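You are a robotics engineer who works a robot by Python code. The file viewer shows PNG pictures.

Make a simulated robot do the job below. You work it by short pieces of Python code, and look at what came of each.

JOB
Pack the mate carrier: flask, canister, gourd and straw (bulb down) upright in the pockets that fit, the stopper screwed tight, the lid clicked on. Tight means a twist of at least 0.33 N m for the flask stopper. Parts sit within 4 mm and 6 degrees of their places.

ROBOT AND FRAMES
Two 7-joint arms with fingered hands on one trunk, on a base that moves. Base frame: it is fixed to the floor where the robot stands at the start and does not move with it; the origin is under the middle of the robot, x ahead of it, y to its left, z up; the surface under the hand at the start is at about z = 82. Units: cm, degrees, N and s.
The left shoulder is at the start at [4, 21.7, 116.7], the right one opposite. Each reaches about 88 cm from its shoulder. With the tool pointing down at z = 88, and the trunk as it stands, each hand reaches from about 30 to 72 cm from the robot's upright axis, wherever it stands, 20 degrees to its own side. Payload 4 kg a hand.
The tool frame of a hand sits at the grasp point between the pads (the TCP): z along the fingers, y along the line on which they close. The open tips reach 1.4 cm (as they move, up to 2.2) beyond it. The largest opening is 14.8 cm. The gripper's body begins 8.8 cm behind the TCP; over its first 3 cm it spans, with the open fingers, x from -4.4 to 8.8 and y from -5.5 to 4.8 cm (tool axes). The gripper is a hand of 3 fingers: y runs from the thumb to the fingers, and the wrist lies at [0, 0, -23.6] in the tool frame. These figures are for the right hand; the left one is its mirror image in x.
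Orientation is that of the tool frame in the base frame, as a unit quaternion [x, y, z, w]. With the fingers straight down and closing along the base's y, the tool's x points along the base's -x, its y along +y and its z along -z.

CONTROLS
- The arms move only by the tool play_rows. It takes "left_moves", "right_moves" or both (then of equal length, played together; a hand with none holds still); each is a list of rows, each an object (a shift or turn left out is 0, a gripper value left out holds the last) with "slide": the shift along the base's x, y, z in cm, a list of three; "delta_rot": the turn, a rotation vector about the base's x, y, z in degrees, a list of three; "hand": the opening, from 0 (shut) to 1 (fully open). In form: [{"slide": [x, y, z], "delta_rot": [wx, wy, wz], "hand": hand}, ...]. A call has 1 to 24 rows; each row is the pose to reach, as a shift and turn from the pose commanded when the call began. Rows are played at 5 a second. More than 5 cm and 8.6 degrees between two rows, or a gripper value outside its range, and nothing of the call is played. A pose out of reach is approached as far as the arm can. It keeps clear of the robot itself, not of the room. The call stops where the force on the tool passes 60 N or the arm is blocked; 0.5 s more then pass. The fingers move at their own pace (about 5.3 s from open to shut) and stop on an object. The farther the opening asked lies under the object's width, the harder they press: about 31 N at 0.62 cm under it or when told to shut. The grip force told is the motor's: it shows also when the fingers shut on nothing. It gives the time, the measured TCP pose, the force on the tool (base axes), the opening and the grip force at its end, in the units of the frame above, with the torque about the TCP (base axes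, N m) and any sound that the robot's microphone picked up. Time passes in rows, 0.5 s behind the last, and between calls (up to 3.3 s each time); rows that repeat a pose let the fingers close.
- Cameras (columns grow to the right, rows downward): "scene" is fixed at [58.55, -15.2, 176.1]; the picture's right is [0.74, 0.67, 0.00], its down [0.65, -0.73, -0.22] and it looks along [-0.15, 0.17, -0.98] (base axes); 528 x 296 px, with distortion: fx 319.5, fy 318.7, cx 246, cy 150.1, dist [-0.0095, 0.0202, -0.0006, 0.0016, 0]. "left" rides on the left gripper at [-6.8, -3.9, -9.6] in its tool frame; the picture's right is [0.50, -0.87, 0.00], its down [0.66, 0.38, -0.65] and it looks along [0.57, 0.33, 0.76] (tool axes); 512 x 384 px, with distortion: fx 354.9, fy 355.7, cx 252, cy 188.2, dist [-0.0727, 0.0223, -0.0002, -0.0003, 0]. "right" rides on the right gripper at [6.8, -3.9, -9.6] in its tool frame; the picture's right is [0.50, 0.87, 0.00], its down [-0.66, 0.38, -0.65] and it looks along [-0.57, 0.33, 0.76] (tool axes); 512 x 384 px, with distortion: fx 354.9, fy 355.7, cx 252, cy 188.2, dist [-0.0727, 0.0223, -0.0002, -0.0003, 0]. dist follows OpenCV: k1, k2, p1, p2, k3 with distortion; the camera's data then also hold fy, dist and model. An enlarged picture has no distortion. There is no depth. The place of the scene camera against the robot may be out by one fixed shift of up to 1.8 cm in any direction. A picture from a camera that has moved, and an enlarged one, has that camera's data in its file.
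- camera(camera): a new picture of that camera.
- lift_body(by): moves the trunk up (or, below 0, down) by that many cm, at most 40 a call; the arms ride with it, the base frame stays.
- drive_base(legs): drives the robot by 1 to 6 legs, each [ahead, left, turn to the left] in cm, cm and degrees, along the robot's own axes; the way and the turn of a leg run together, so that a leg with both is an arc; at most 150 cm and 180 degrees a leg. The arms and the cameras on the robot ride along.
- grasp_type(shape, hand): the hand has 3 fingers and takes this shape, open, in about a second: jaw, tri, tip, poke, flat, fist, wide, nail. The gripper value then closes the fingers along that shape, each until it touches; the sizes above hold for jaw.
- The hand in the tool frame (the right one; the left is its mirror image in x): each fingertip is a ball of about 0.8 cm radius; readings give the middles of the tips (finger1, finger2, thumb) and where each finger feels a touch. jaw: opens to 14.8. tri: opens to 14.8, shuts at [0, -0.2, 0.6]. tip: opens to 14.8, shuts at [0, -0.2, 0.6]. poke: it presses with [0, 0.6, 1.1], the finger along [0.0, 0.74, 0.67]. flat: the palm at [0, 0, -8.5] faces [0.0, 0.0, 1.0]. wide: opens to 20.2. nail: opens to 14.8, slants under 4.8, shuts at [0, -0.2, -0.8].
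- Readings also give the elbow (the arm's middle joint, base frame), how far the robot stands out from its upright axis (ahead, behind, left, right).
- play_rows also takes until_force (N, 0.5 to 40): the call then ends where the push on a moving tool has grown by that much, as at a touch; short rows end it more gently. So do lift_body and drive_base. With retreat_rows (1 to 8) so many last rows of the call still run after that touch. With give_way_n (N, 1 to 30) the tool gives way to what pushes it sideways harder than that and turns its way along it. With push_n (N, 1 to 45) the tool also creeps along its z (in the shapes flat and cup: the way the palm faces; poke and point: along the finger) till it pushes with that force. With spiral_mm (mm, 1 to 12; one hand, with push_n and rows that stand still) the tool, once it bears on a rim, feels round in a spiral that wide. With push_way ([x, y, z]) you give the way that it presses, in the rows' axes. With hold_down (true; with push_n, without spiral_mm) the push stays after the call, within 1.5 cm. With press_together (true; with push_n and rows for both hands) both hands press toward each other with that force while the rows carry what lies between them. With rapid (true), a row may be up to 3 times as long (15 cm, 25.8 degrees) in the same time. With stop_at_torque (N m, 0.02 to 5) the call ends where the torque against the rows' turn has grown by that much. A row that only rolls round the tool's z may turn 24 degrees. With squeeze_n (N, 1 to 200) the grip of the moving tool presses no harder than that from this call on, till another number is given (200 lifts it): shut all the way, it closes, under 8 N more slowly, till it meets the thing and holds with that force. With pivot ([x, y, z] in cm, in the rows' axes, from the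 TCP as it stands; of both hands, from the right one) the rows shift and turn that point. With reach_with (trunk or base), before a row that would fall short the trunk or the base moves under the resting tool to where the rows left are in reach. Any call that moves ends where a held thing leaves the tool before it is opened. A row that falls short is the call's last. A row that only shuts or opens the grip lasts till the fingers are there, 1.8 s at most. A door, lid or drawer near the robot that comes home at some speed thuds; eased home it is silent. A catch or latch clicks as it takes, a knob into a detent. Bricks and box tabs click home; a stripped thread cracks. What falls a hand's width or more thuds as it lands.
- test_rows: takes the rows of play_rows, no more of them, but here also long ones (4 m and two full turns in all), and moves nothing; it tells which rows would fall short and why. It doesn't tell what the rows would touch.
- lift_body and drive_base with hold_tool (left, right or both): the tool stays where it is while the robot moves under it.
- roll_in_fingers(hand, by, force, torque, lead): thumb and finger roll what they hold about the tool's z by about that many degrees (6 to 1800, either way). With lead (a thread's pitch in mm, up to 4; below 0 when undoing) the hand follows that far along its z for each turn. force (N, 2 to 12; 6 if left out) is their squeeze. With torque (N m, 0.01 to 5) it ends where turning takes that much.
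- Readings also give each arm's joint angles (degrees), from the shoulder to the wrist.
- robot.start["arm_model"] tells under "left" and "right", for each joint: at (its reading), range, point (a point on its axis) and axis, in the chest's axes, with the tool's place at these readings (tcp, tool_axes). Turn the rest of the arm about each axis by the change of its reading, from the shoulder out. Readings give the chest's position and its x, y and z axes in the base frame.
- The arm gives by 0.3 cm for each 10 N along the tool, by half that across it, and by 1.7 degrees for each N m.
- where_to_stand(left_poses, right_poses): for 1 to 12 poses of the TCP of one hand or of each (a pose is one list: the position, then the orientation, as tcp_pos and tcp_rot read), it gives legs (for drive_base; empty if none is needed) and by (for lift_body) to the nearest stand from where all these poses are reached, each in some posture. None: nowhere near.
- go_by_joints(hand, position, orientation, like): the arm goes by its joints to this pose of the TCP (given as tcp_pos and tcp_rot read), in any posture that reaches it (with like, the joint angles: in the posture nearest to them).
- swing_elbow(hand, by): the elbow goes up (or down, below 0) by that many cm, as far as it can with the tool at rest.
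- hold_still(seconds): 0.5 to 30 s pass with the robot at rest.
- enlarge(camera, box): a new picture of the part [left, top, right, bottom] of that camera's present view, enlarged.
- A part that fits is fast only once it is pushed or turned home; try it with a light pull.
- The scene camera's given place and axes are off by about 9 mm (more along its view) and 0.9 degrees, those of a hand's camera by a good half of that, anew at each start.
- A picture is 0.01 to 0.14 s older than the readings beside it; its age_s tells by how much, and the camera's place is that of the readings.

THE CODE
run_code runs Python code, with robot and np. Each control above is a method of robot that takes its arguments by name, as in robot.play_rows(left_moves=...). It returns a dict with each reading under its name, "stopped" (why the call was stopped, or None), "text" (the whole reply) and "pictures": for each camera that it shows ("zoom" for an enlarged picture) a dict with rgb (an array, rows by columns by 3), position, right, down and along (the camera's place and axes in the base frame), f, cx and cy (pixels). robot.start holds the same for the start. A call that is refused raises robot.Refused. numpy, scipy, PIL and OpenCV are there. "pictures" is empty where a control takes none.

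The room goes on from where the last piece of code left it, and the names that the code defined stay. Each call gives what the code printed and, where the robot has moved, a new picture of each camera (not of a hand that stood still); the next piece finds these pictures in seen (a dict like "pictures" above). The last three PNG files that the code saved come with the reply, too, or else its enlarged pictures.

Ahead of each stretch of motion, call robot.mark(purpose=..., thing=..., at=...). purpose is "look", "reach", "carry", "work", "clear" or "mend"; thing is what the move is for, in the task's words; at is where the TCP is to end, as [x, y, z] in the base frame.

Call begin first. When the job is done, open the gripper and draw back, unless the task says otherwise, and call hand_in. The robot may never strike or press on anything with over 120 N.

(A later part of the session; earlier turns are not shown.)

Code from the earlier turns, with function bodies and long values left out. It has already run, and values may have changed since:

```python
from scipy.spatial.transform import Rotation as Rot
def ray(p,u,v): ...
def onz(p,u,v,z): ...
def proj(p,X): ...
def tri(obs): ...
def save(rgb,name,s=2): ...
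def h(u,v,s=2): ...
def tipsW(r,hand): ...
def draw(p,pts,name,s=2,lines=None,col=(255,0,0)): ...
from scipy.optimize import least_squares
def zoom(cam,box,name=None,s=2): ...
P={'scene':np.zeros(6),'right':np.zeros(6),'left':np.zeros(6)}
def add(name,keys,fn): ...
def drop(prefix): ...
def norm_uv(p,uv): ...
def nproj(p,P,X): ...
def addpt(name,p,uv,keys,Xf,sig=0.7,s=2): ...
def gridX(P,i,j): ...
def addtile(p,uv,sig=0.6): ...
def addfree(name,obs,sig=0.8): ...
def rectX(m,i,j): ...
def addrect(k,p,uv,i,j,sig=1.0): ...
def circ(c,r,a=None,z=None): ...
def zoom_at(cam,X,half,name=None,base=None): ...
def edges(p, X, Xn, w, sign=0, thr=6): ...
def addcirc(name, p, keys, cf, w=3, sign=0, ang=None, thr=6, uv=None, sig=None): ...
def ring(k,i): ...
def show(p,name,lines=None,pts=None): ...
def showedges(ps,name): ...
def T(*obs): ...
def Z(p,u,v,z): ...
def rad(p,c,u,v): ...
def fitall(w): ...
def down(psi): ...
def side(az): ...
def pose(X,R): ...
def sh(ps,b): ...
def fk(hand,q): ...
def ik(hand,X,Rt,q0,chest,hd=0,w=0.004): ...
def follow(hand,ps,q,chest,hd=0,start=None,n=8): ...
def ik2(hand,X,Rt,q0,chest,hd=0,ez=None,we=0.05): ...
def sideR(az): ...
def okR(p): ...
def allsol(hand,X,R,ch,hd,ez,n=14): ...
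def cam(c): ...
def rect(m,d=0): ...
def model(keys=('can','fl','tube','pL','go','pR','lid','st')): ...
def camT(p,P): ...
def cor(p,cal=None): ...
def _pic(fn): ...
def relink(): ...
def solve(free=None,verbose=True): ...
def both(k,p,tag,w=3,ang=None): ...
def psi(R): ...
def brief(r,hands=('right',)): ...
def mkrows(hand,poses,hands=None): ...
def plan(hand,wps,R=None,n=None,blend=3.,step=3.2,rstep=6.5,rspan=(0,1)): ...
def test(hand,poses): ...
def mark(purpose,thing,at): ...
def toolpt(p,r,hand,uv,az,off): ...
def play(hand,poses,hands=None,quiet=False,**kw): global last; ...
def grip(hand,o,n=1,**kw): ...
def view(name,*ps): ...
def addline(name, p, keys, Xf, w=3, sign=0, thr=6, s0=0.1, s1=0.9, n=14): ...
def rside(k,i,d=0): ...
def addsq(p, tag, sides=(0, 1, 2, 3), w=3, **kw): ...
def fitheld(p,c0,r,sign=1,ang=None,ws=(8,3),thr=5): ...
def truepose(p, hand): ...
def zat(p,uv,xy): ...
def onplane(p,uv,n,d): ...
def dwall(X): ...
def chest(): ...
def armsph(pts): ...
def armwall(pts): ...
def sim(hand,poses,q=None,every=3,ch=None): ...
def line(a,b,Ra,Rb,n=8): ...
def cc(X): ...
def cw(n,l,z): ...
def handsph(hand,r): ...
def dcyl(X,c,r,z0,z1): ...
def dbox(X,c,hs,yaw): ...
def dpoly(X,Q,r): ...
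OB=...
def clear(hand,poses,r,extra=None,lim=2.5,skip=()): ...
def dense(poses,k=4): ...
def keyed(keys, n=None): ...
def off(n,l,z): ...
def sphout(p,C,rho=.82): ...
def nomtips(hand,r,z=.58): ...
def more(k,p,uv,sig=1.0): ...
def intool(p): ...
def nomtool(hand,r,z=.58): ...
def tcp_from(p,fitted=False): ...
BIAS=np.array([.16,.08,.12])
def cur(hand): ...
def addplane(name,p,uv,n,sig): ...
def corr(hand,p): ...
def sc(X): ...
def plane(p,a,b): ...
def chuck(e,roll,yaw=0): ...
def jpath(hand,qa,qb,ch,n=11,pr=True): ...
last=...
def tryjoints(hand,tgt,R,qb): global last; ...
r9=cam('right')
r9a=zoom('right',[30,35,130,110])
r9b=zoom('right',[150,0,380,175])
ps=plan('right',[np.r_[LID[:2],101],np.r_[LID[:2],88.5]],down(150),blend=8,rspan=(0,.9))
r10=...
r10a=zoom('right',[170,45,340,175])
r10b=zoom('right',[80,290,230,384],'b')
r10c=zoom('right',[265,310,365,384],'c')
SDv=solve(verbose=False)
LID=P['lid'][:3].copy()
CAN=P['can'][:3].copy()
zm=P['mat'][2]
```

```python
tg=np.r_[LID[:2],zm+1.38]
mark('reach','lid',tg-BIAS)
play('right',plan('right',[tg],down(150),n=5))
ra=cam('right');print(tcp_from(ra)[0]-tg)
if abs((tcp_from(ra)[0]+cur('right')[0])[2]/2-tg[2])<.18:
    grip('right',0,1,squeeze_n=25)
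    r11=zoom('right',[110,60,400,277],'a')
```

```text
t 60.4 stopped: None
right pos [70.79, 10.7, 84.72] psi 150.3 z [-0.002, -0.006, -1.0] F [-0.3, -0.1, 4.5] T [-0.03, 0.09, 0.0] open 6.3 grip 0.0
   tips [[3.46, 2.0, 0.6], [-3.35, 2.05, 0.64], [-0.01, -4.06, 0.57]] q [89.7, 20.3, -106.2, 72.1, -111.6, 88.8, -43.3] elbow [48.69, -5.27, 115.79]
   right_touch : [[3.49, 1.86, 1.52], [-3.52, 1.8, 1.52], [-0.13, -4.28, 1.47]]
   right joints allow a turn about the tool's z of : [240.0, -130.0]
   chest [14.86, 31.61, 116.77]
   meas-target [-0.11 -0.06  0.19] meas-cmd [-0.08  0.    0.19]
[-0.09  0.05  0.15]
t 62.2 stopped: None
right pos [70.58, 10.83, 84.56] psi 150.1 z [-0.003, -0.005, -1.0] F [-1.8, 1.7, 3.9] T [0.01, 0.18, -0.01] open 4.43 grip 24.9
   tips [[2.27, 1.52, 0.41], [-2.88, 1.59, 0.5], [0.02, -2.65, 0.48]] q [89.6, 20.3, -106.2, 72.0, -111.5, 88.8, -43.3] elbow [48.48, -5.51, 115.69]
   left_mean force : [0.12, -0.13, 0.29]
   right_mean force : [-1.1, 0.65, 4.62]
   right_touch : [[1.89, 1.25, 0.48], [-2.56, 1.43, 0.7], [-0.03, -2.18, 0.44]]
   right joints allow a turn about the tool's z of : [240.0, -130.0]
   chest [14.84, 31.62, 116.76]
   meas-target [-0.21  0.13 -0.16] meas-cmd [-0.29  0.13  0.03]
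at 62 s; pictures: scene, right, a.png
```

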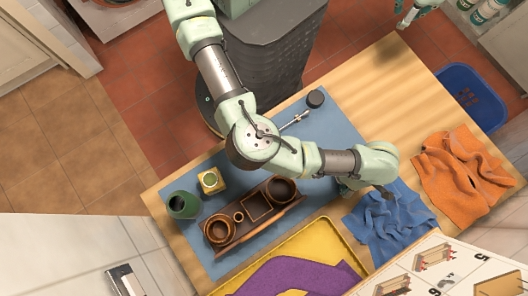

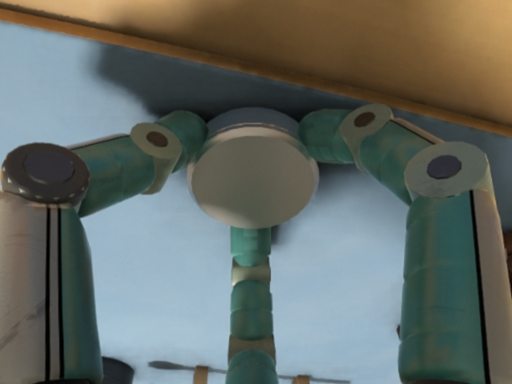

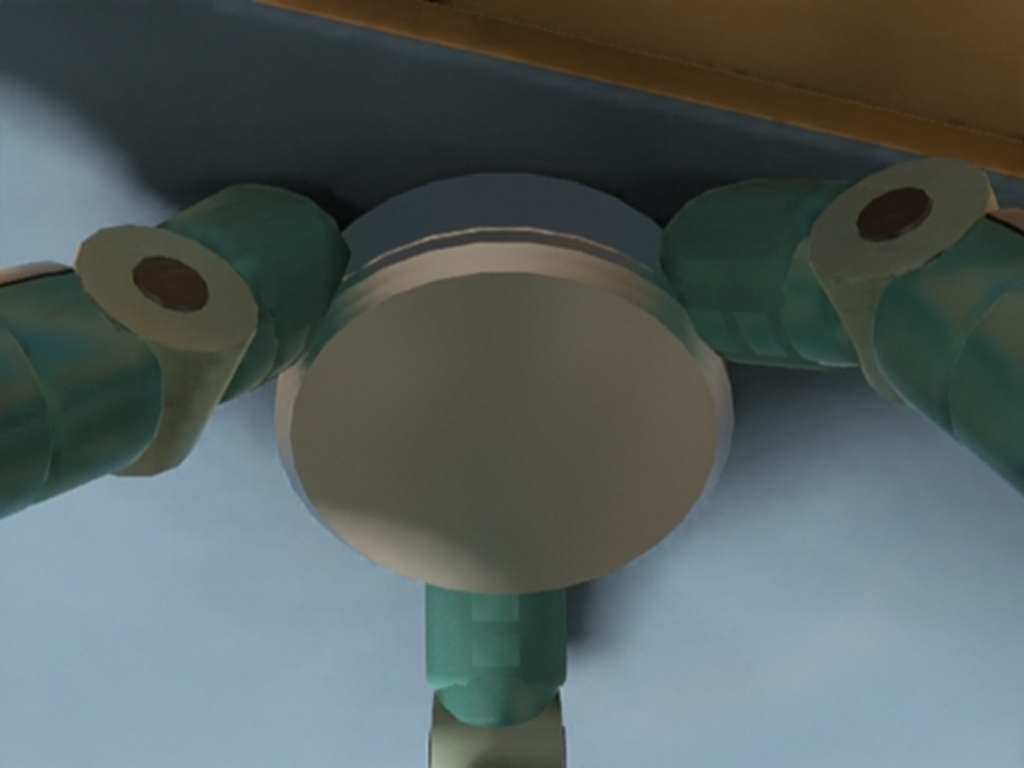

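```python
p0,Rc=cur('right');q11=intool(r11);c=fitheld(q11,[-.38,.28,-.3],2.3,0,thr=2.5);print('lid in tool',c)
d=Rc.apply([c[0],c[1],0])*.6+[0,0,.45];print(d)
mark('mend','lid',p0+d-BIAS)
play('right',[(p0+[0,0,.15],Rc),(p0+[0,0,.25],Rc),(p0+d*.7,Rc),(p0+d,Rc),(p0+d,Rc),(p0+d,Rc)][0:0]+[(p0,Rc),(p0+d*.6,Rc),(p0+d,Rc),(p0+d,Rc),(p0+d,Rc)],[6,6,6,6,0],squeeze_n=25)
r11=zoom('right',[110,60,400,277],'a');print(tcp_from(r11)[0]);q11=intool(r11);print(fitheld(q11,[0,0,.1],2.3,0,thr=2.5))
```

```text
lid in tool [-0.41  0.3  -0.24]
[-0.3  -0.03  0.45]
t 66.2 stopped: None
right pos [70.65, 10.55, 84.96] psi 150.1 z [-0.001, -0.002, -1.0] F [-0.2, -0.3, 0.1] T [0.01, 0.0, -0.03] open 4.51 grip 24.9
   tips [[2.44, 1.47, 0.47], [-2.49, 1.47, 0.59], [0.01, -2.77, 0.51]] q [90.0, 21.1, -106.0, 73.3, -111.5, 88.7, -42.9] elbow [48.29, -5.6, 116.0]
   left_mean force : [0.05, -0.1, -0.14]
   right_mean force : [0.27, 0.12, 0.04]
   right_touch : [[2.09, 1.26, 0.42], [-2.06, 1.33, 0.39], [0.04, -2.42, 0.33]]
   right joints allow a turn about the tool's z of : [240.0, -130.0]
   chest [14.82, 31.62, 116.67]
   meas-target [ 0.37 -0.25 -0.05] meas-cmd [ 0.08 -0.11 -0.02]
[70.7  10.59 85.02]
[ 0.18 -0.07 -0.12]
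at 66 s; pictures: scene, right, a.png
```

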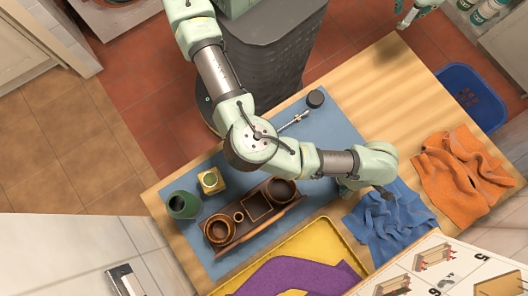

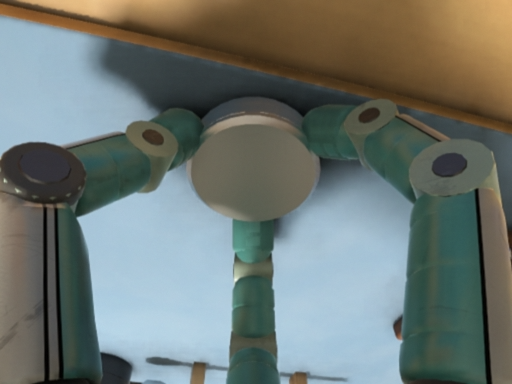

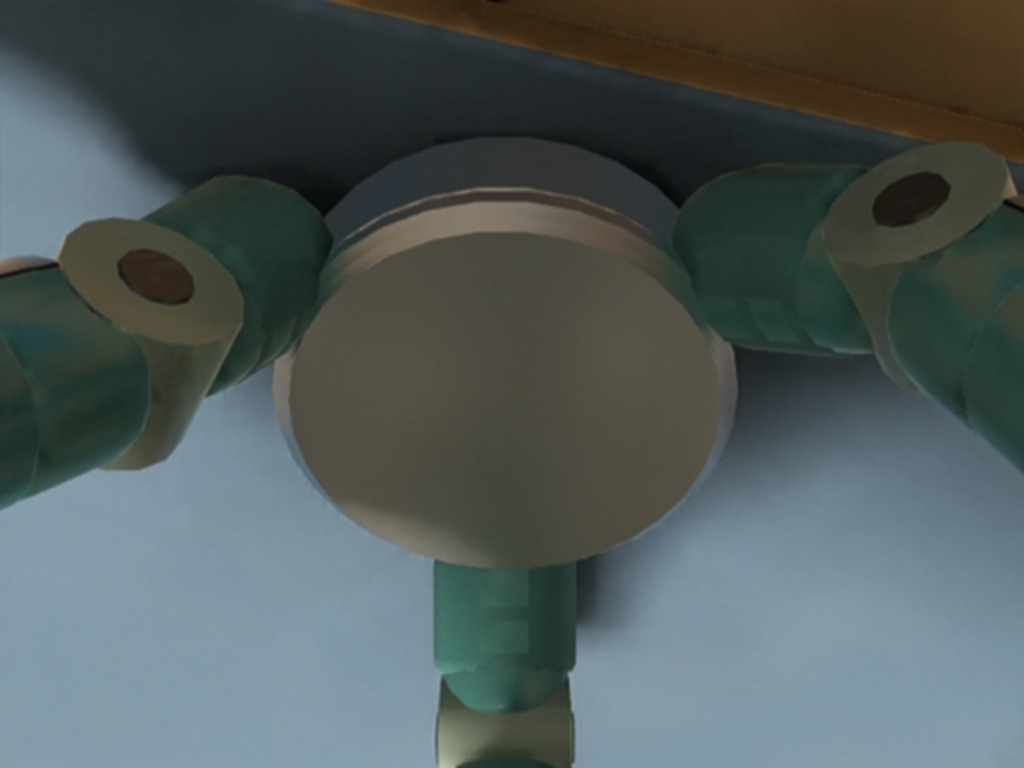

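```python
PSC=P['cb'][3];psC=14-(P['sq'][3]-PSC)+180;print(P['cb'],psC)
p0,Rc=cur('right')
ps=plan('right',[p0+[0,0,12],[52,2,100.5],np.r_[CAN[:2],101],np.r_[CAN[:2],96.6]],down(psC),blend=5,rspan=(.1,.65),step=3.2)
lidS=np.array([[1.7*np.cos(a),1.7*np.sin(a),.9,.9] for a in np.arange(0,6.28,.5)])
print(len(ps),clear('right',dense(ps[1:]),2.9,lidS,lim=4));sim('right',ps,every=5)
if test('right',ps):
    mark('carry','lid',np.r_[CAN[:2],94.1]-BIAS);play('right',ps)
    r12=cam('right');r12a=zoom('right',[130,20,380,230]);show(r12,'a',model(('can','fl','tube'))+[rect(P['cb'])]);save(r12a['rgb'],'b')
```

```text
[ 44.24 -15.53  92.2  -24.22   2.75] 184.25410329960494
19 {'flask': (3.08, 67), 'can': (1.2, 67)}
4 [68.7  9.6 97. ] [ 103.   25. -106.   80. -107.   99.  -55.] err 0.00 elbow [ 47.  -8. 124.] wall 22.3
9 [ 54.9   3.2 100. ] [ 112.   46. -108.  114. -107.  100.  -61.] err 0.00 elbow [ 37. -18. 126.] wall 10.0
14 [ 46.8  -9.6 100.8] [ 123.   70. -116.  121. -113.  109.  -89.] err 0.00 elbow [ 24. -25. 124.] wall 8.8
18 [ 44.2 -15.5  96.6] [ 122.   80. -120.  119. -119.  108.  -99.] err 0.00 elbow [ 19. -27. 120.] wall 8.0
min wall 7.1
every row is in reach
right fingertips at the last pose, as now bent (base frame): [[46.6, -16.8, 96.0], [41.6, -17.2, 96.0], [43.8, -12.7, 96.0]]
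t 71.2 stopped: None
right pos [44.06, -15.61, 96.57] psi -175.6 z [0.002, 0.004, -1.0] F [-0.7, 0.1, -0.2] T [-0.02, -0.02, -0.02] open 4.55 grip 24.6
   tips [[2.44, 1.47, 0.47], [-2.49, 1.47, 0.59], [0.01, -2.77, 0.51]] q [121.7, 80.8, -118.6, 120.1, -119.6, 109.1, -99.6] elbow [18.0, -26.71, 120.08]
   right_touch : [[2.15, 1.26, 0.38], [-2.08, 1.34, 0.43], [0.01, -2.32, 0.44]]
   right joints allow a turn about the tool's z of : [270.0, -70.0]
   chest [14.66, 31.35, 116.6]
   meas-target [-0.02 -0.01  0.09] meas-cmd [ 0.06 -0.13  0.07]
at 71 s; pictures: scene, right, a.png, b.png
```

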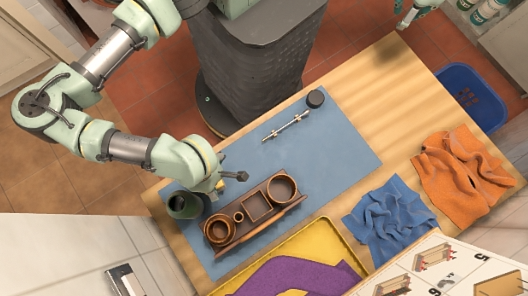

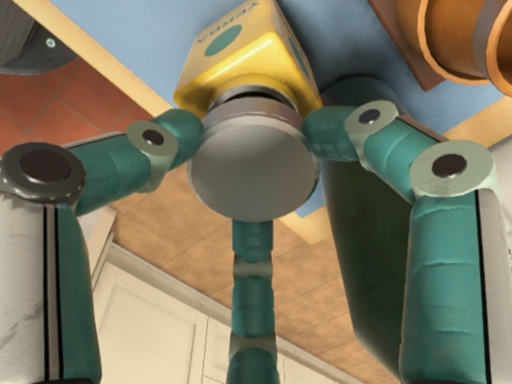

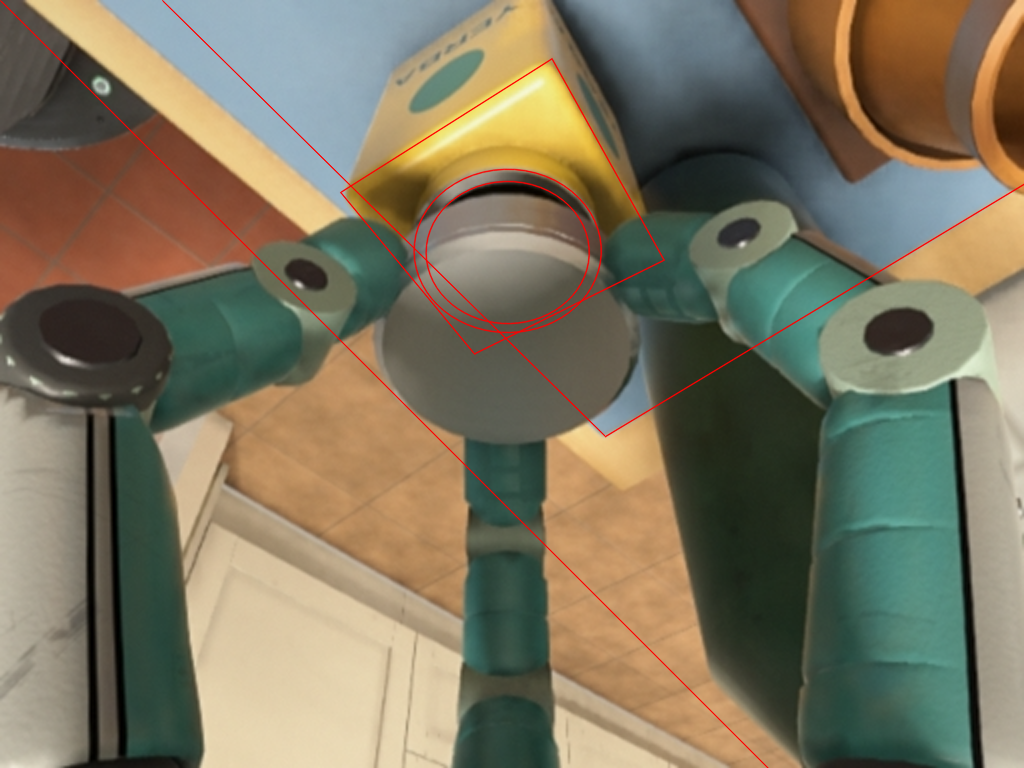

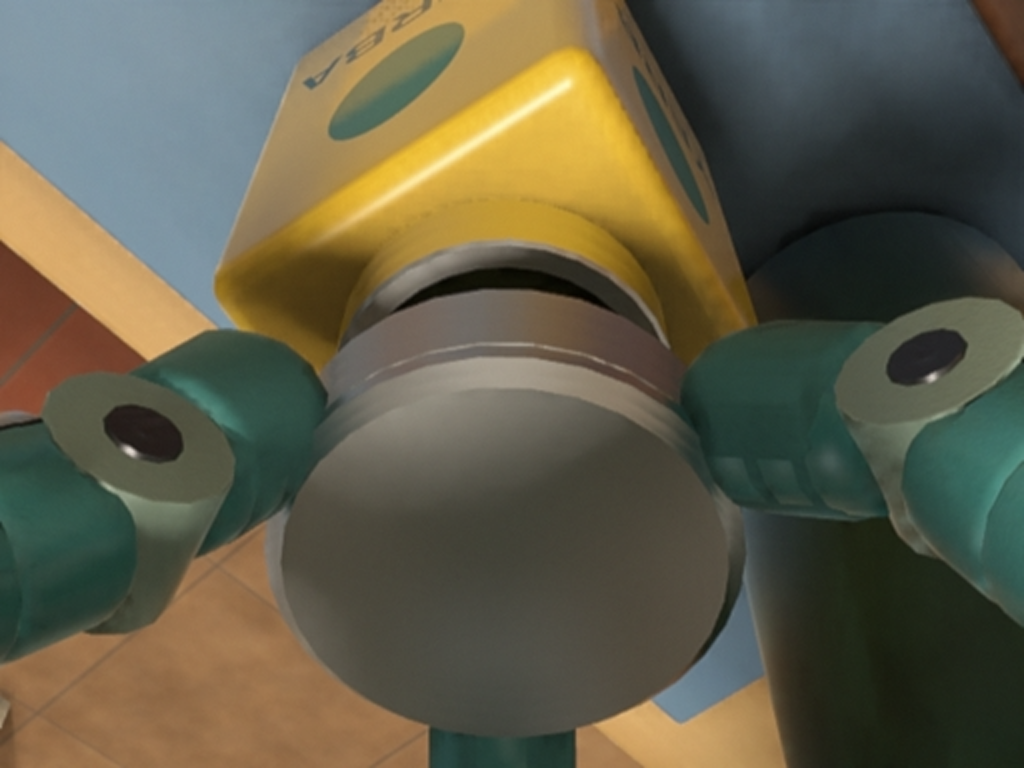

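```python
def fittilt(p,rings,c0,prior=3.):
    # rings: (uv at 2x, radius, drop below the centre along the axis); model frame
    o,R=camT(p,P);Ds=[np.c_[norm_uv(p,[h(*u) for u in uv]),np.ones(len(uv))]@R.T for uv,_,_ in rings]
    def f(x):
        n=np.array([x[3]/57.3,x[4]/57.3,1]);n/=np.linalg.norm(n);out=[]
        for D,(uv,r,dz) in zip(Ds,rings):
            c=x[:3]-dz*n;X=o+D*(((c-o)@n)/(D@n))[:,None];out.append((np.linalg.norm(X-c,axis=1)-r)/.015)
        return np.r_[np.concatenate(out),x[3:]/prior]
    s=least_squares(f,np.r_[c0,0,0]);return s.x,np.sqrt(np.mean(s.fun**2)),np.sqrt(np.diag(np.linalg.inv(s.jac.T@s.jac)))
view('vr12',r12,r12a)
addcirc('c_can12',r12a,['can'],ring('can',0),uv=np.array([h(*u) for u in [(400,305),(450,277),(510,267),(560,279),(612,308)]]))
addcirc('c_can12o',r12a,['can'],lambda P:(P['can'][:3],2.1),uv=np.array([h(*u) for u in [(342,340),(375,293),(440,250),(505,240),(590,260),(650,312),(667,345)]]))
addrect('mat',r12a,(682,724),-1,-1);both('pR',r12,'v12',3,ang=np.arange(110,230,5))
solve(['vr12'],False);X,R=tcp_from(r12,True);print(P['vr12'],X,R.apply([0,0,-57.3]))
top=[(281,560),(300,490),(370,422),(510,388),(620,412),(700,475),(728,560),(695,660),(620,714),(510,736),(400,717),(315,655)]
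bot=[(350,340),(420,303),(505,288),(590,303),(660,345)]
x,e,sd_=fittilt(r12a,[(top,2.3,0),(bot,2.5,1.68)],X);print(x,e,sd_,'neck',P['can'][:3])
x,e,sd_=fittilt(r12a,[(top,2.3,0),(bot,2.5,1.68)],X,.3);print(x,e,sd_)
```

```text
[ 0.05 -0.   -0.07  0.05 -0.1   0.08] [ 44.17 -15.49  96.67] [-0.19 -0.29 57.3 ]
[ 44.07 -15.65  96.79   0.23   0.67] 1.3322627461928285 [0.01 0.01 0.02 0.31 0.35] neck [ 44.24 -15.52  93.6 ]
[ 44.07 -15.65  96.8    0.14   0.31] 1.3824540531806018 [0.01 0.01 0.02 0.21 0.23]
at 71 s; pictures: none, as the robot has not moved
```

```python
p0,Rc=cur('right');d=np.array([.13,.10,0])
mark('carry','lid',np.r_[CAN[:2],94.0]-BIAS)
play('right',[(p0+d+[0,0,-z],Rc) for z in (.4,.9,1.3,1.6,1.9,2.2,2.45,2.65,2.85,3.0)],until_force=4)
r13a=zoom('right',[130,20,380,230],'a');print(tcp_from(r13a)[0])
```

```text
t 73.1 stopped: stopped in row 7 (right hand): the force on the tool changed by as much as was asked; the commanded pose now lies on the row's line, as far along as the tool got
right pos [44.29, -15.3, 94.86] psi -175.6 z [-0.0, 0.004, -1.0] F [0.1, -0.5, 0.4] T [-0.03, 0.03, -0.02] open 4.53 grip 24.9
   tips [[2.44, 1.47, 0.47], [-2.49, 1.47, 0.59], [0.01, -2.77, 0.51]] q [118.8, 80.4, -118.8, 120.3, -119.6, 105.5, -97.3] elbow [17.96, -27.06, 119.67]
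   right_touch : [[2.07, 1.29, 0.44], [-2.11, 1.26, 0.41], [0.03, -2.24, 0.38]]
   right joints allow a turn about the tool's z of : [270.0, -70.0]
   stopped in row 7 (right hand) : the force on the tool changed by as much as was asked; the commanded pose now lies on the row's line, as far along as the tool got
   chest [14.67, 31.34, 116.6]
   meas-target [0.1  0.21 1.29] meas-cmd [0. 0. 0.]
[ 44.28 -15.32  95.06]
at 73 s; pictures: scene, right, a.png
```

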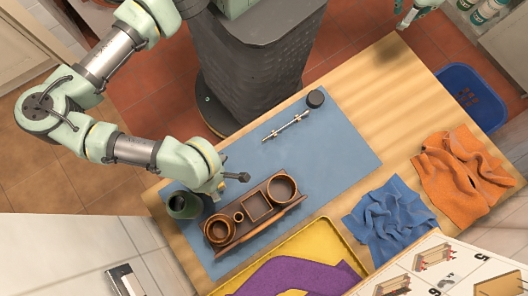

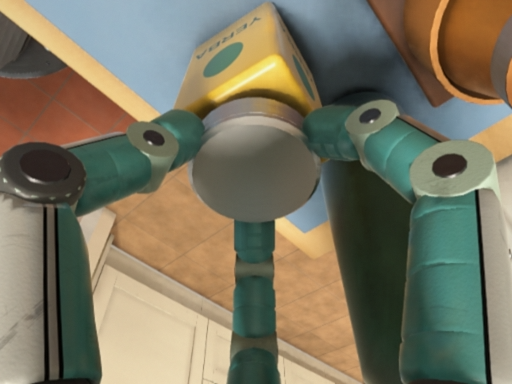

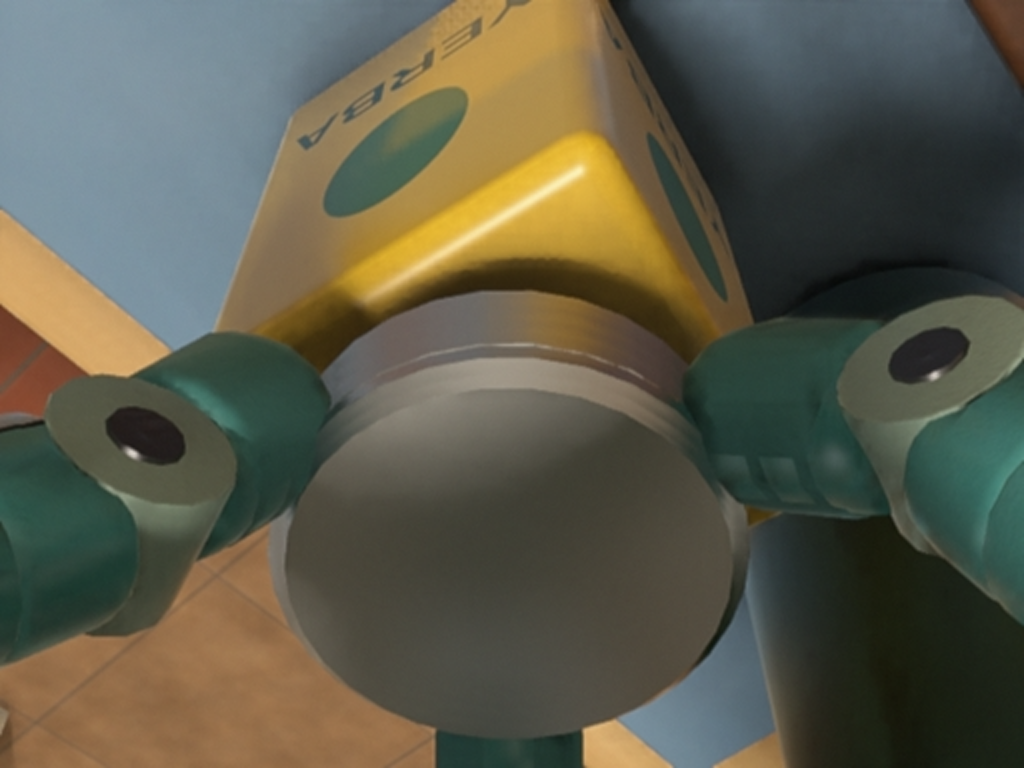

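```python
mark('work','lid',np.r_[CAN[:2],94.0]-BIAS)
play('right',[cur('right')]*5,push_n=9)
r14a=zoom('right',[130,20,380,230],'a');print(tcp_from(r14a)[0])
```

```text
t 74.2 stopped: None
right pos [44.24, -15.38, 94.68] psi -175.6 z [0.0, 0.0, -1.0] F [0.2, -0.3, 7.9] T [-0.07, 0.17, -0.02] open 4.54 grip 25.1
   tips [[2.44, 1.47, 0.47], [-2.49, 1.47, 0.59], [0.01, -2.77, 0.51]] q [118.4, 80.3, -118.7, 120.2, -119.7, 105.3, -97.2] elbow [18.82, -26.72, 119.73]
   left_mean force : [-0.37, -0.13, 0.12]
   right_mean force : [-0.22, -0.37, 6.71]
   right_touch : [[2.22, 1.3, 0.43], [-2.1, 1.32, 0.37], [-0.07, -2.32, 0.45]]
   right joints allow a turn about the tool's z of : [270.0, -70.0]
   chest [14.53, 31.48, 116.67]
   meas-target [-0.05 -0.08 -0.18] meas-cmd [-0.05 -0.08 -0.18]
[ 44.36 -15.24  94.85]
at 74 s; pictures: scene, a.png
```

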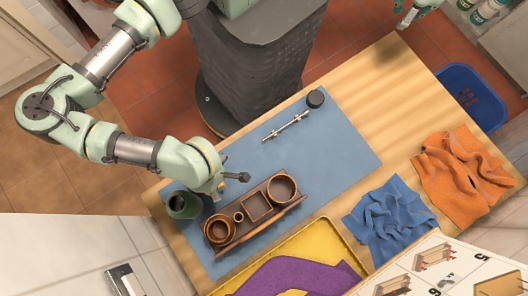

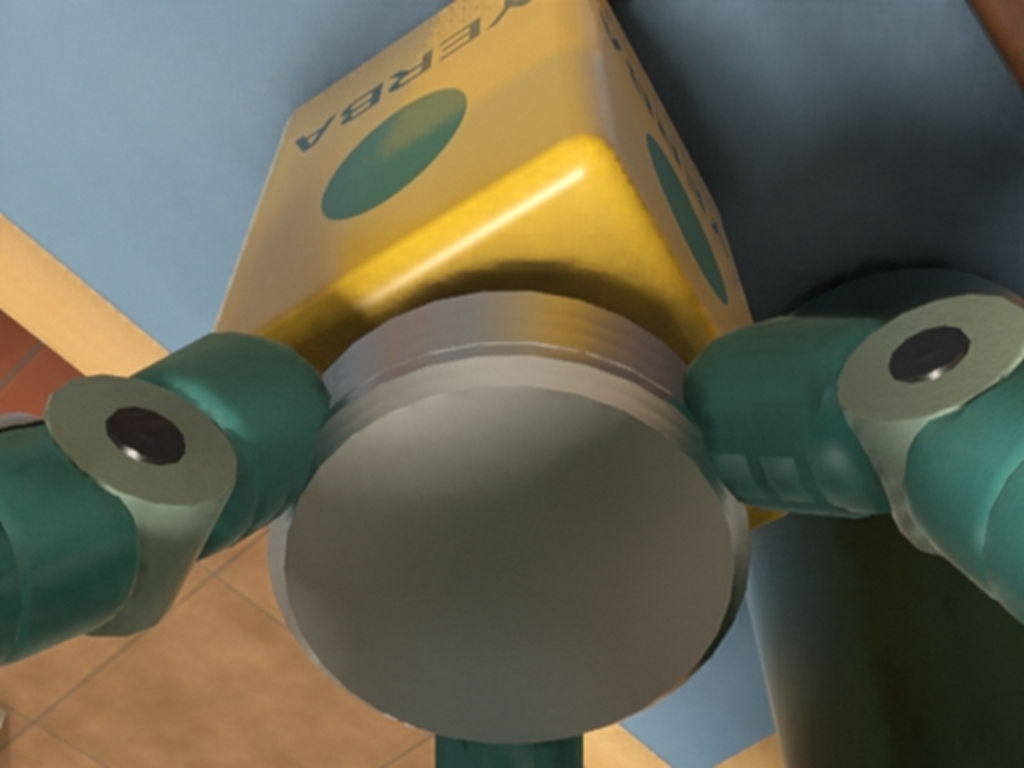

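```python
p0,Rc=cur('right');d=np.array([-.17,-.13,0])
mark('mend','lid',np.r_[CAN[:2],94.0]-BIAS)
play('right',[(p0+[0,0,.5],Rc),(p0+d+[0,0,.6],Rc)],quiet=True);print(cur('right')[0],last['right_ft_force'])
p0,Rc=cur('right')
mark('carry','lid',np.r_[CAN[:2],94.0]-BIAS)
play('right',[(p0+[0,0,-z],Rc) for z in np.arange(.25,2.1,.25)],until_force=5)
r14a=zoom('right',[130,20,380,230],'a');print(tcp_from(r14a)[0])
```

```text
[ 44.15 -15.46  95.15] [-0.6, -0.1, -1.1]
t 77.3 stopped: stopped in row 8 (right hand): the force on the tool changed by as much as was asked; the commanded pose now lies on the row's line, as far along as the tool got
right pos [44.08, -15.48, 93.74] psi -175.6 z [0.002, 0.002, -1.0] F [-0.9, 0.3, 2.0] T [0.01, 0.06, -0.02] open 4.56 grip 25.3
   tips [[2.45, 1.59, 0.45], [-2.49, 1.47, 0.59], [0.04, -2.64, 0.58]] q [116.8, 80.9, -118.6, 120.4, -120.0, 103.8, -96.7] elbow [18.2, -26.82, 119.16]
   right_touch : [[2.13, 1.3, 0.47], [-2.03, 1.28, 0.36], [0.02, -2.28, 0.37]]
   right joints allow a turn about the tool's z of : [270.0, -70.0]
   stopped in row 8 (right hand) : the force on the tool changed by as much as was asked; the commanded pose now lies on the row's line, as far along as the tool got
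   chest [14.76, 31.5, 116.68]
   meas-target [0.09 0.06 0.71] meas-cmd [0. 0. 0.]
[ 44.16 -15.32  93.81]
at 77 s; pictures: scene, right, a.png
```

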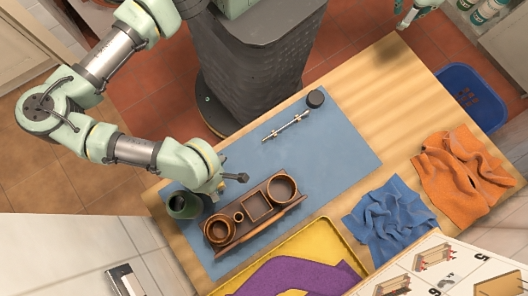

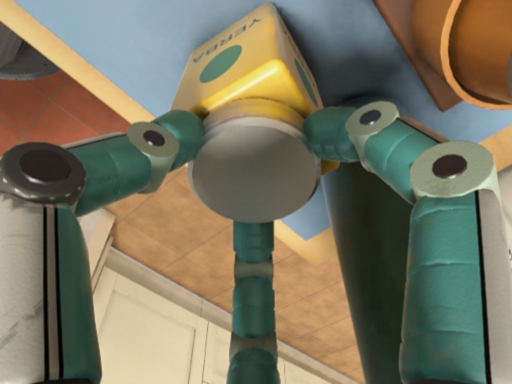

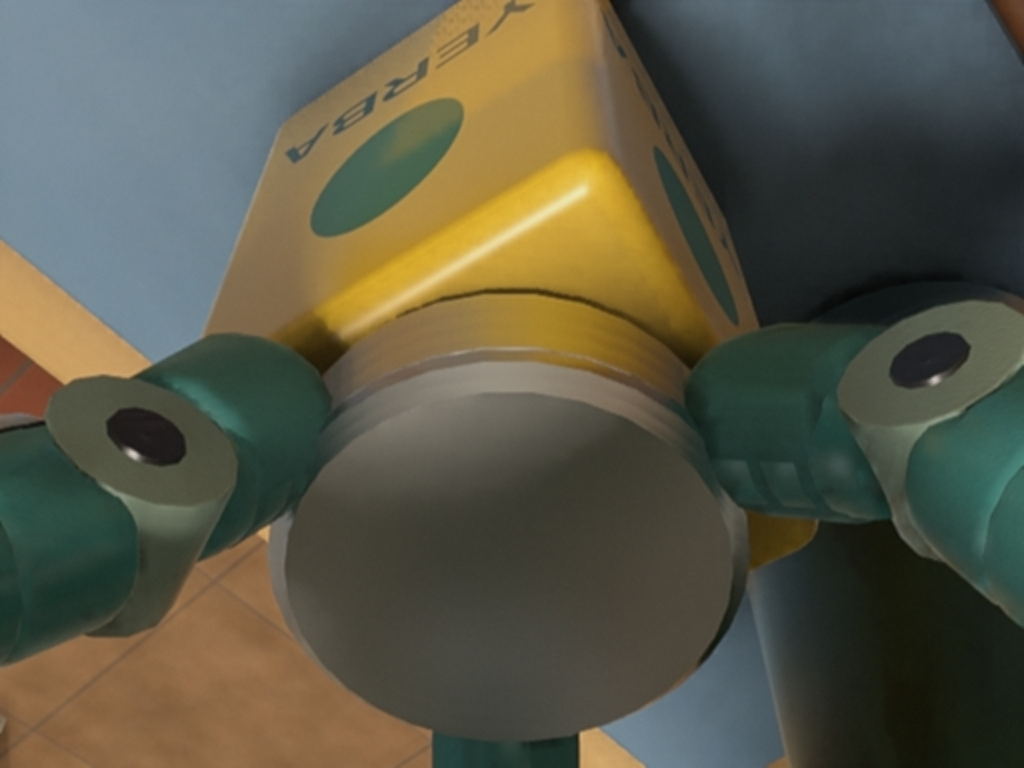

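```python
mark('work','lid',cur('right')[0]-BIAS)
play('right',[cur('right')]*8,push_n=24)
r15a=zoom('right',[130,20,380,230],'a');print(tcp_from(r15a)[0])
```

```text
t 79.0 stopped: None
right pos [44.06, -15.51, 93.5] psi -175.6 z [0.004, -0.002, -1.0] F [-2.6, -2.0, 24.1] T [-0.08, 0.19, -0.04] open 4.62 grip 24.9
   tips [[2.45, 1.59, 0.45], [-2.49, 1.47, 0.59], [0.04, -2.63, 0.39]] q [116.0, 80.6, -118.5, 120.2, -120.3, 103.1, -96.3] elbow [18.41, -26.8, 119.46]
   left_mean force : [-0.14, -0.15, 0.11]
   right_mean force : [-1.52, -1.77, 17.88]
   right_touch : [[2.2, 1.25, 0.48], [-2.23, 1.34, 0.64], [0.0, -2.34, 0.39]]
   right joints allow a turn about the tool's z of : [270.0, -80.0]
   heard : snap
   chest [14.48, 31.56, 116.6]
   meas-target [-0.02 -0.03 -0.24] meas-cmd [-0.02 -0.03 -0.24]
[ 44.18 -15.33  93.69]
at 79 s; pictures: scene, a.png
```

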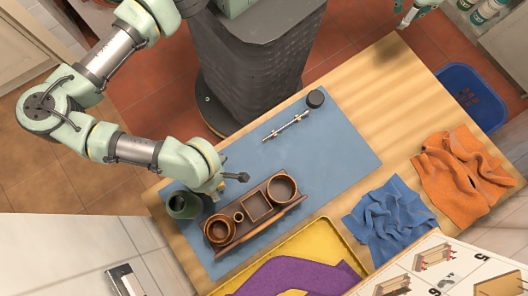

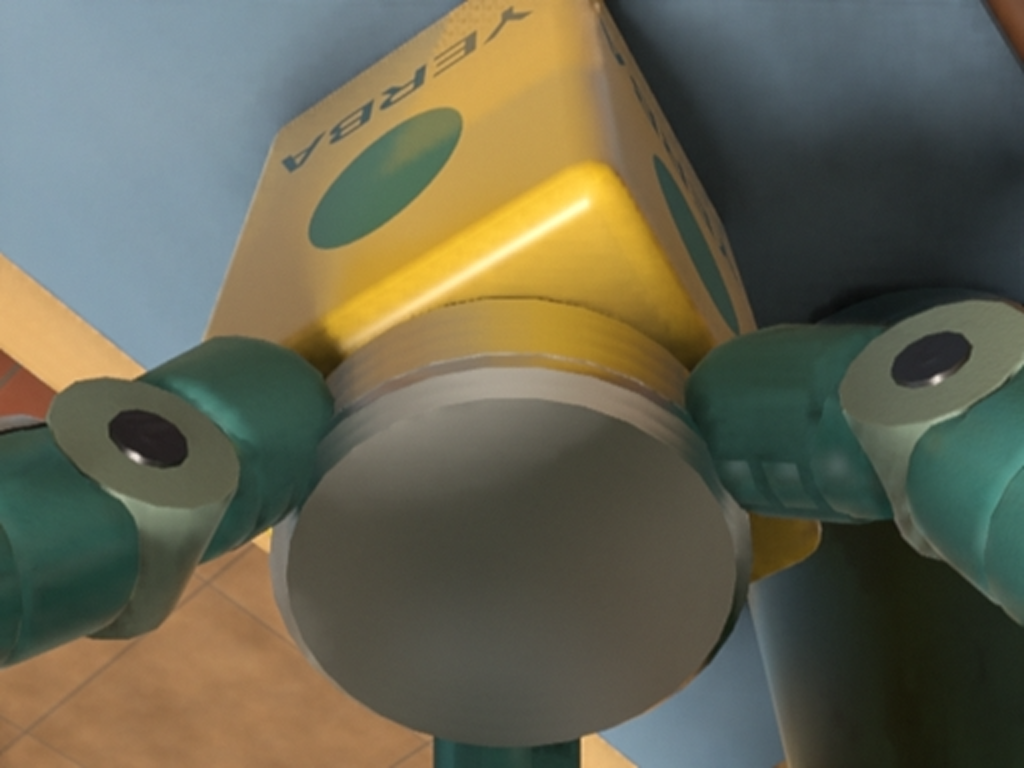

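```python
p0,Rc=cur('right');mark('work','lid',p0+[0,0,2]-BIAS)
play('right',[(p0+[0,0,z],Rc) for z in (.4,.9,1.4,2.0)])
r16=cam('right');r16a=zoom('right',[130,0,380,230],'a');print(tcp_from(r16a)[0])
```

```text
t 80.5 stopped: None
right pos [43.96, -15.63, 94.55] psi -175.5 z [0.002, 0.004, -1.0] F [0.0, 0.0, -1.2] T [-0.02, 0.0, 0.0] open 4.6 grip 25.3
   tips [[2.53, 1.48, 0.47], [-2.49, 1.47, 0.59], [0.01, -2.8, 0.54]] q [117.4, 81.2, -117.5, 120.5, -120.2, 105.6, -97.7] elbow [18.04, -26.96, 119.32]
   right_touch : [[2.21, 1.2, 0.35], [-2.12, 1.29, 0.43], [-0.01, -2.27, 0.49]]
   right joints allow a turn about the tool's z of : [270.0, -70.0]
   chest [14.64, 31.41, 116.72]
   meas-target [-0.1  -0.12 -0.95] meas-cmd [-0.12 -0.15 -1.19]
[ 43.99 -15.42  94.5 ]
at 80 s; pictures: scene, right, a.png
```

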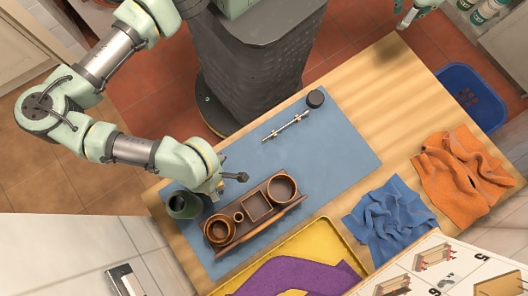

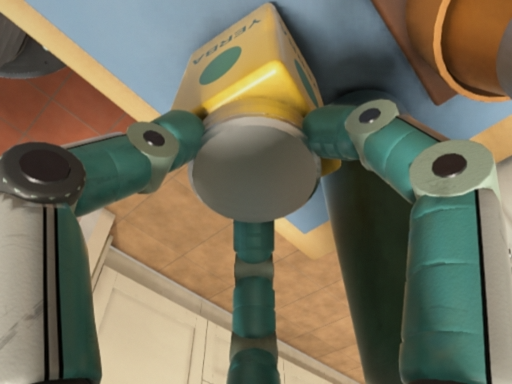

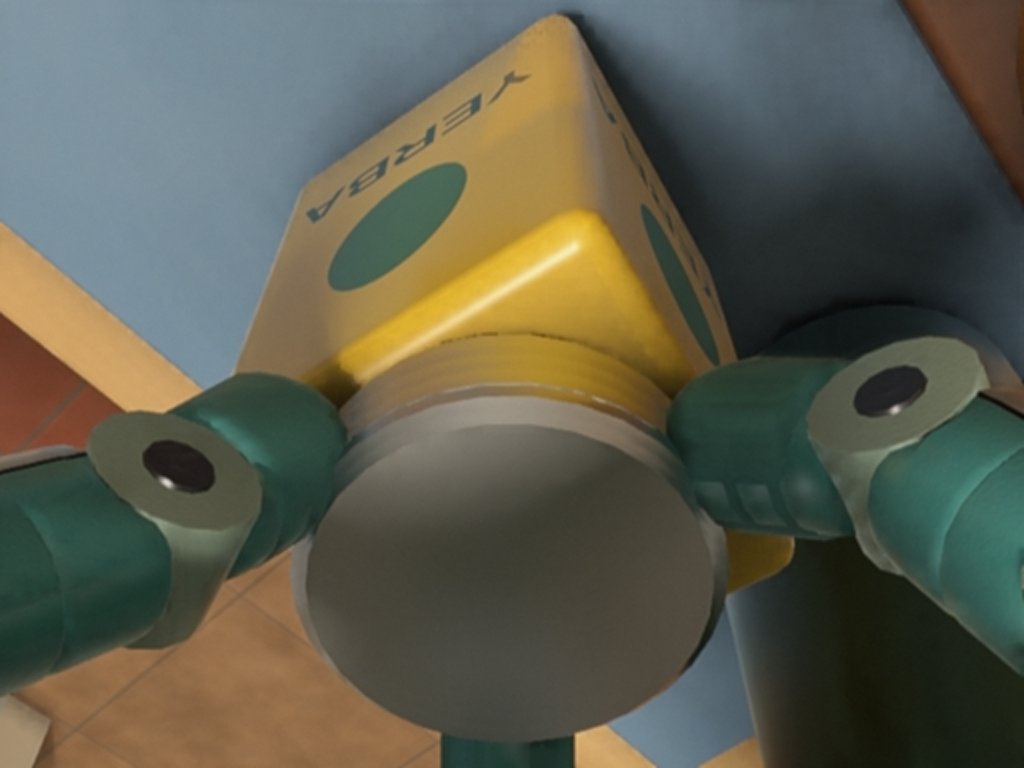

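```python
p0,Rc=cur('right');SQ=P['sq'][:3].copy();del OB['can']
psP=psi(Rc)%360+(P['sq'][3]-PSC)-180;print(psP)
ps=plan('right',[p0+[0,0,3],[46.5,-11.5,100],[50.5,-11,104],np.r_[SQ[:2],104],np.r_[SQ[:2],101.2]],down(psP),n=24,blend=3,rspan=(0.02,.95))
canS=np.array([[*Rc.inv().apply(Rot.from_euler('z',PSC,degrees=True).apply([i*2.25,j*2.25,0]))[:2],z,.7] for i in (-1,0,1) for j in (-1,0,1) for z in (2,4,6,8,9.8)])
print(clear('right',dense(ps),2.9,canS,lim=4));sim('right',ps,every=6)
print(max(np.degrees((b[1]*a[1].inv()).magnitude()) for a,b in zip(ps[:-1],ps[1:])))
if test('right',ps):
    mark('carry','canister',np.r_[SQ[:2],95]-BIAS);play('right',ps)
    r17=cam('right');r17a=zoom('right',[130,0,380,230],'b');show(r17,'a',model(('tube','pL','pR')))
```

```text
14.216928491839496
{'base': (3.99, 1), 'flask': (1.97, 7), 'table': (1.6, 0), 'sq': (1.5, 91), 'pL': (0.98, 84), 'tube': (1.33, 82), 'handle': (1.46, 81), 'back': (1.42, 80)}
5 [ 45.2 -13.6  98.8] [ 118.   77. -112.  119. -118.  112.  -59.] err 0.00 elbow [ 20. -26. 121.] wall 7.9
11 [ 49.  -11.2 102.4] [ 116.   69. -105.  114. -116.  116.   -9.] err 0.00 elbow [ 25. -25. 123.] wall 7.8
17 [ 54.5 -11.7 104. ] [ 111.   61. -100.  101. -119.  119.   34.] err 0.00 elbow [ 29. -23. 124.] wall 6.6
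23 [ 57.5 -12.2 101.2] [ 104.   58.  -97.   95. -121.  117.   65.] err 0.00 elbow [ 32. -23. 122.] wall 6.3
min wall 6.3
8.246361025626792
every row is in reach
right fingertips at the last pose, as now bent (base frame): [[54.6, -11.3, 100.6], [59.4, -10.1, 100.6], [58.0, -14.8, 100.5]]
t 86.0 stopped: None
right pos [57.28, -12.28, 100.94] psi 14.1 z [0.001, 0.006, -1.0] F [-0.3, 0.4, -2.1] T [-0.02, 0.01, -0.01] open 4.6 grip 25.1
   tips [[2.45, 1.56, 0.53], [-2.49, 1.47, 0.59], [0.01, -2.8, 0.54]] q [105.2, 59.4, -97.0, 96.6, -120.5, 116.6, 65.9] elbow [31.25, -22.89, 121.82]
   right_touch : [[2.12, 1.38, 0.46], [-2.1, 1.26, 0.41], [0.02, -2.31, 0.42]]
   right joints allow a turn about the tool's z of : [130.0, -240.0]
   chest [14.76, 31.48, 116.55]
   meas-target [-0.09 -0.03 -0.14] meas-cmd [-0.21 -0.18 -1.33]
at 86 s; pictures: scene, right, b.png, a.png
```

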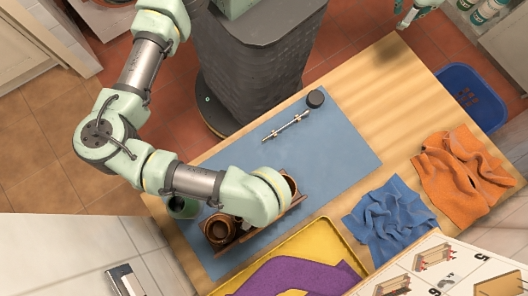

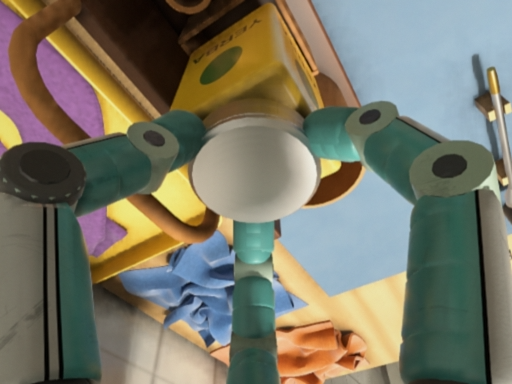

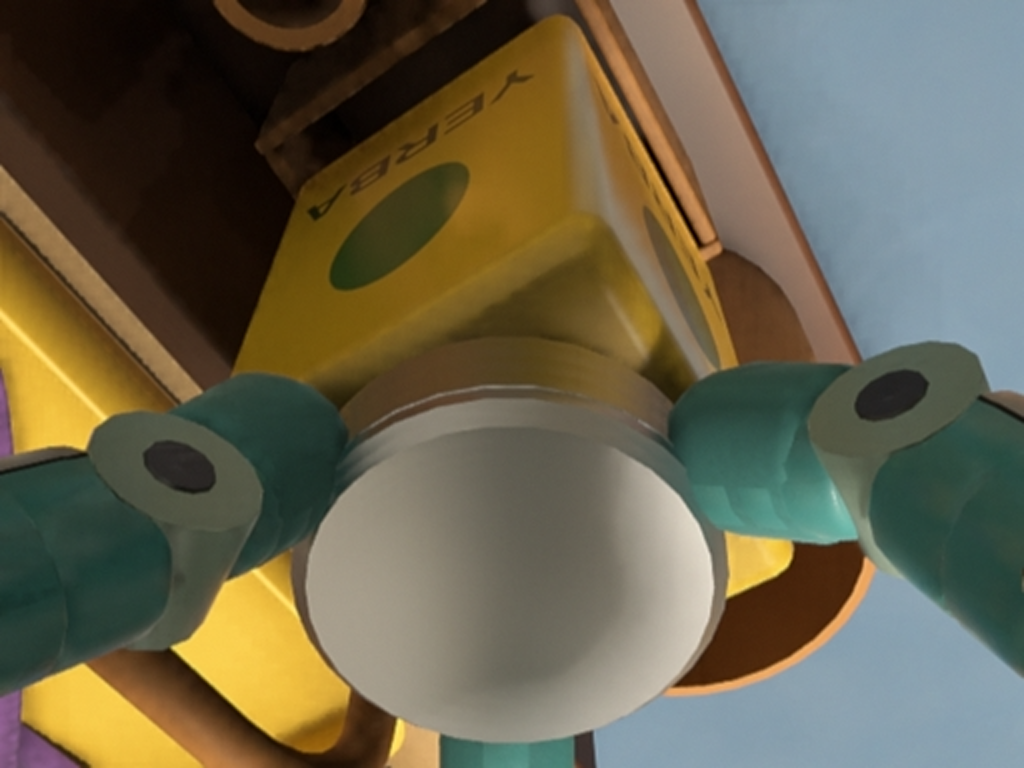

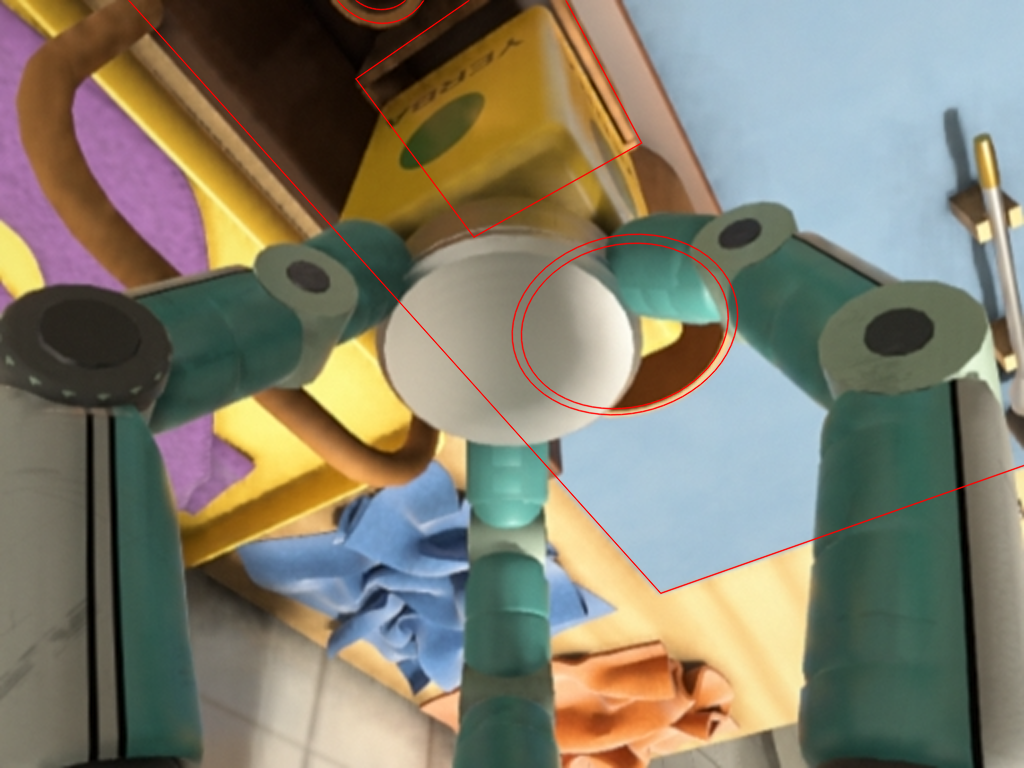

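```python
r17b=zoom('right',[160,0,340,135]);view('vr17',r17,r17a,r17b)
addrect('sq',r17a,(254,146),1,-1,1.5);addrect('sq',r17a,(724,251),-1,1,1.2);addrect('mat',r17,(660,593),1,1,.7)
for w in (4,2.5):
    addsq(r17b,'v17',(0,),w,s0=.3);addcirc('c_tube17',r17b,['tube'],ring('tube',1),w,-1,np.arange(0,120,4),3);both('pL',r17a,'v17',w,ang=np.arange(50,110,4));solve(['vr17'],False)
X,R=tcp_from(r17,True);print(P['vr17'],X,R.apply([0,0,57.3]))
zb=X[2]-10.38
Cq=np.r_[SQ[:2],0];ca=np.radians(P['sq'][3]);cn=np.array([np.cos(ca),np.sin(ca),0]);cl=np.array([-cn[1],cn[0],0])
for uv in [(312,177),(420,103),(535,25),(583,32),(620,100)]:
    Y=Z(r17a,*uv,zb)-Cq;print(uv,round(Y@cn,2),round(Y@cl,2))
bb=np.r_[SQ[:2],zb,P['sq'][3],2.75];tt=np.r_[SQ[:2],X[2]-1.5,P['sq'][3],2.75]
q=dict(r17b);q['rgb']=(255*(np.array(r17b['rgb'])/255.)**.6).astype(np.uint8)
show(q,'a',[rect(bb),rect(tt),rect(P['sq']),rect(P['sq'],-.3)])
```

```text
few l_sqv17_0o
few l_sqv17_0i
[ 0.06 -0.1   0.05  0.02  0.04  0.06] [ 57.55 -12.09 101.11] [ -0.1    0.36 -57.3 ]
(312, 177) 2.3 -2.39
(420, 103) -0.03 -2.4
(535, 25) -2.3 -2.39
(583, 32) -2.92 -1.89
(620, 100) -2.93 -0.63
at 86 s; pictures: a.png
```

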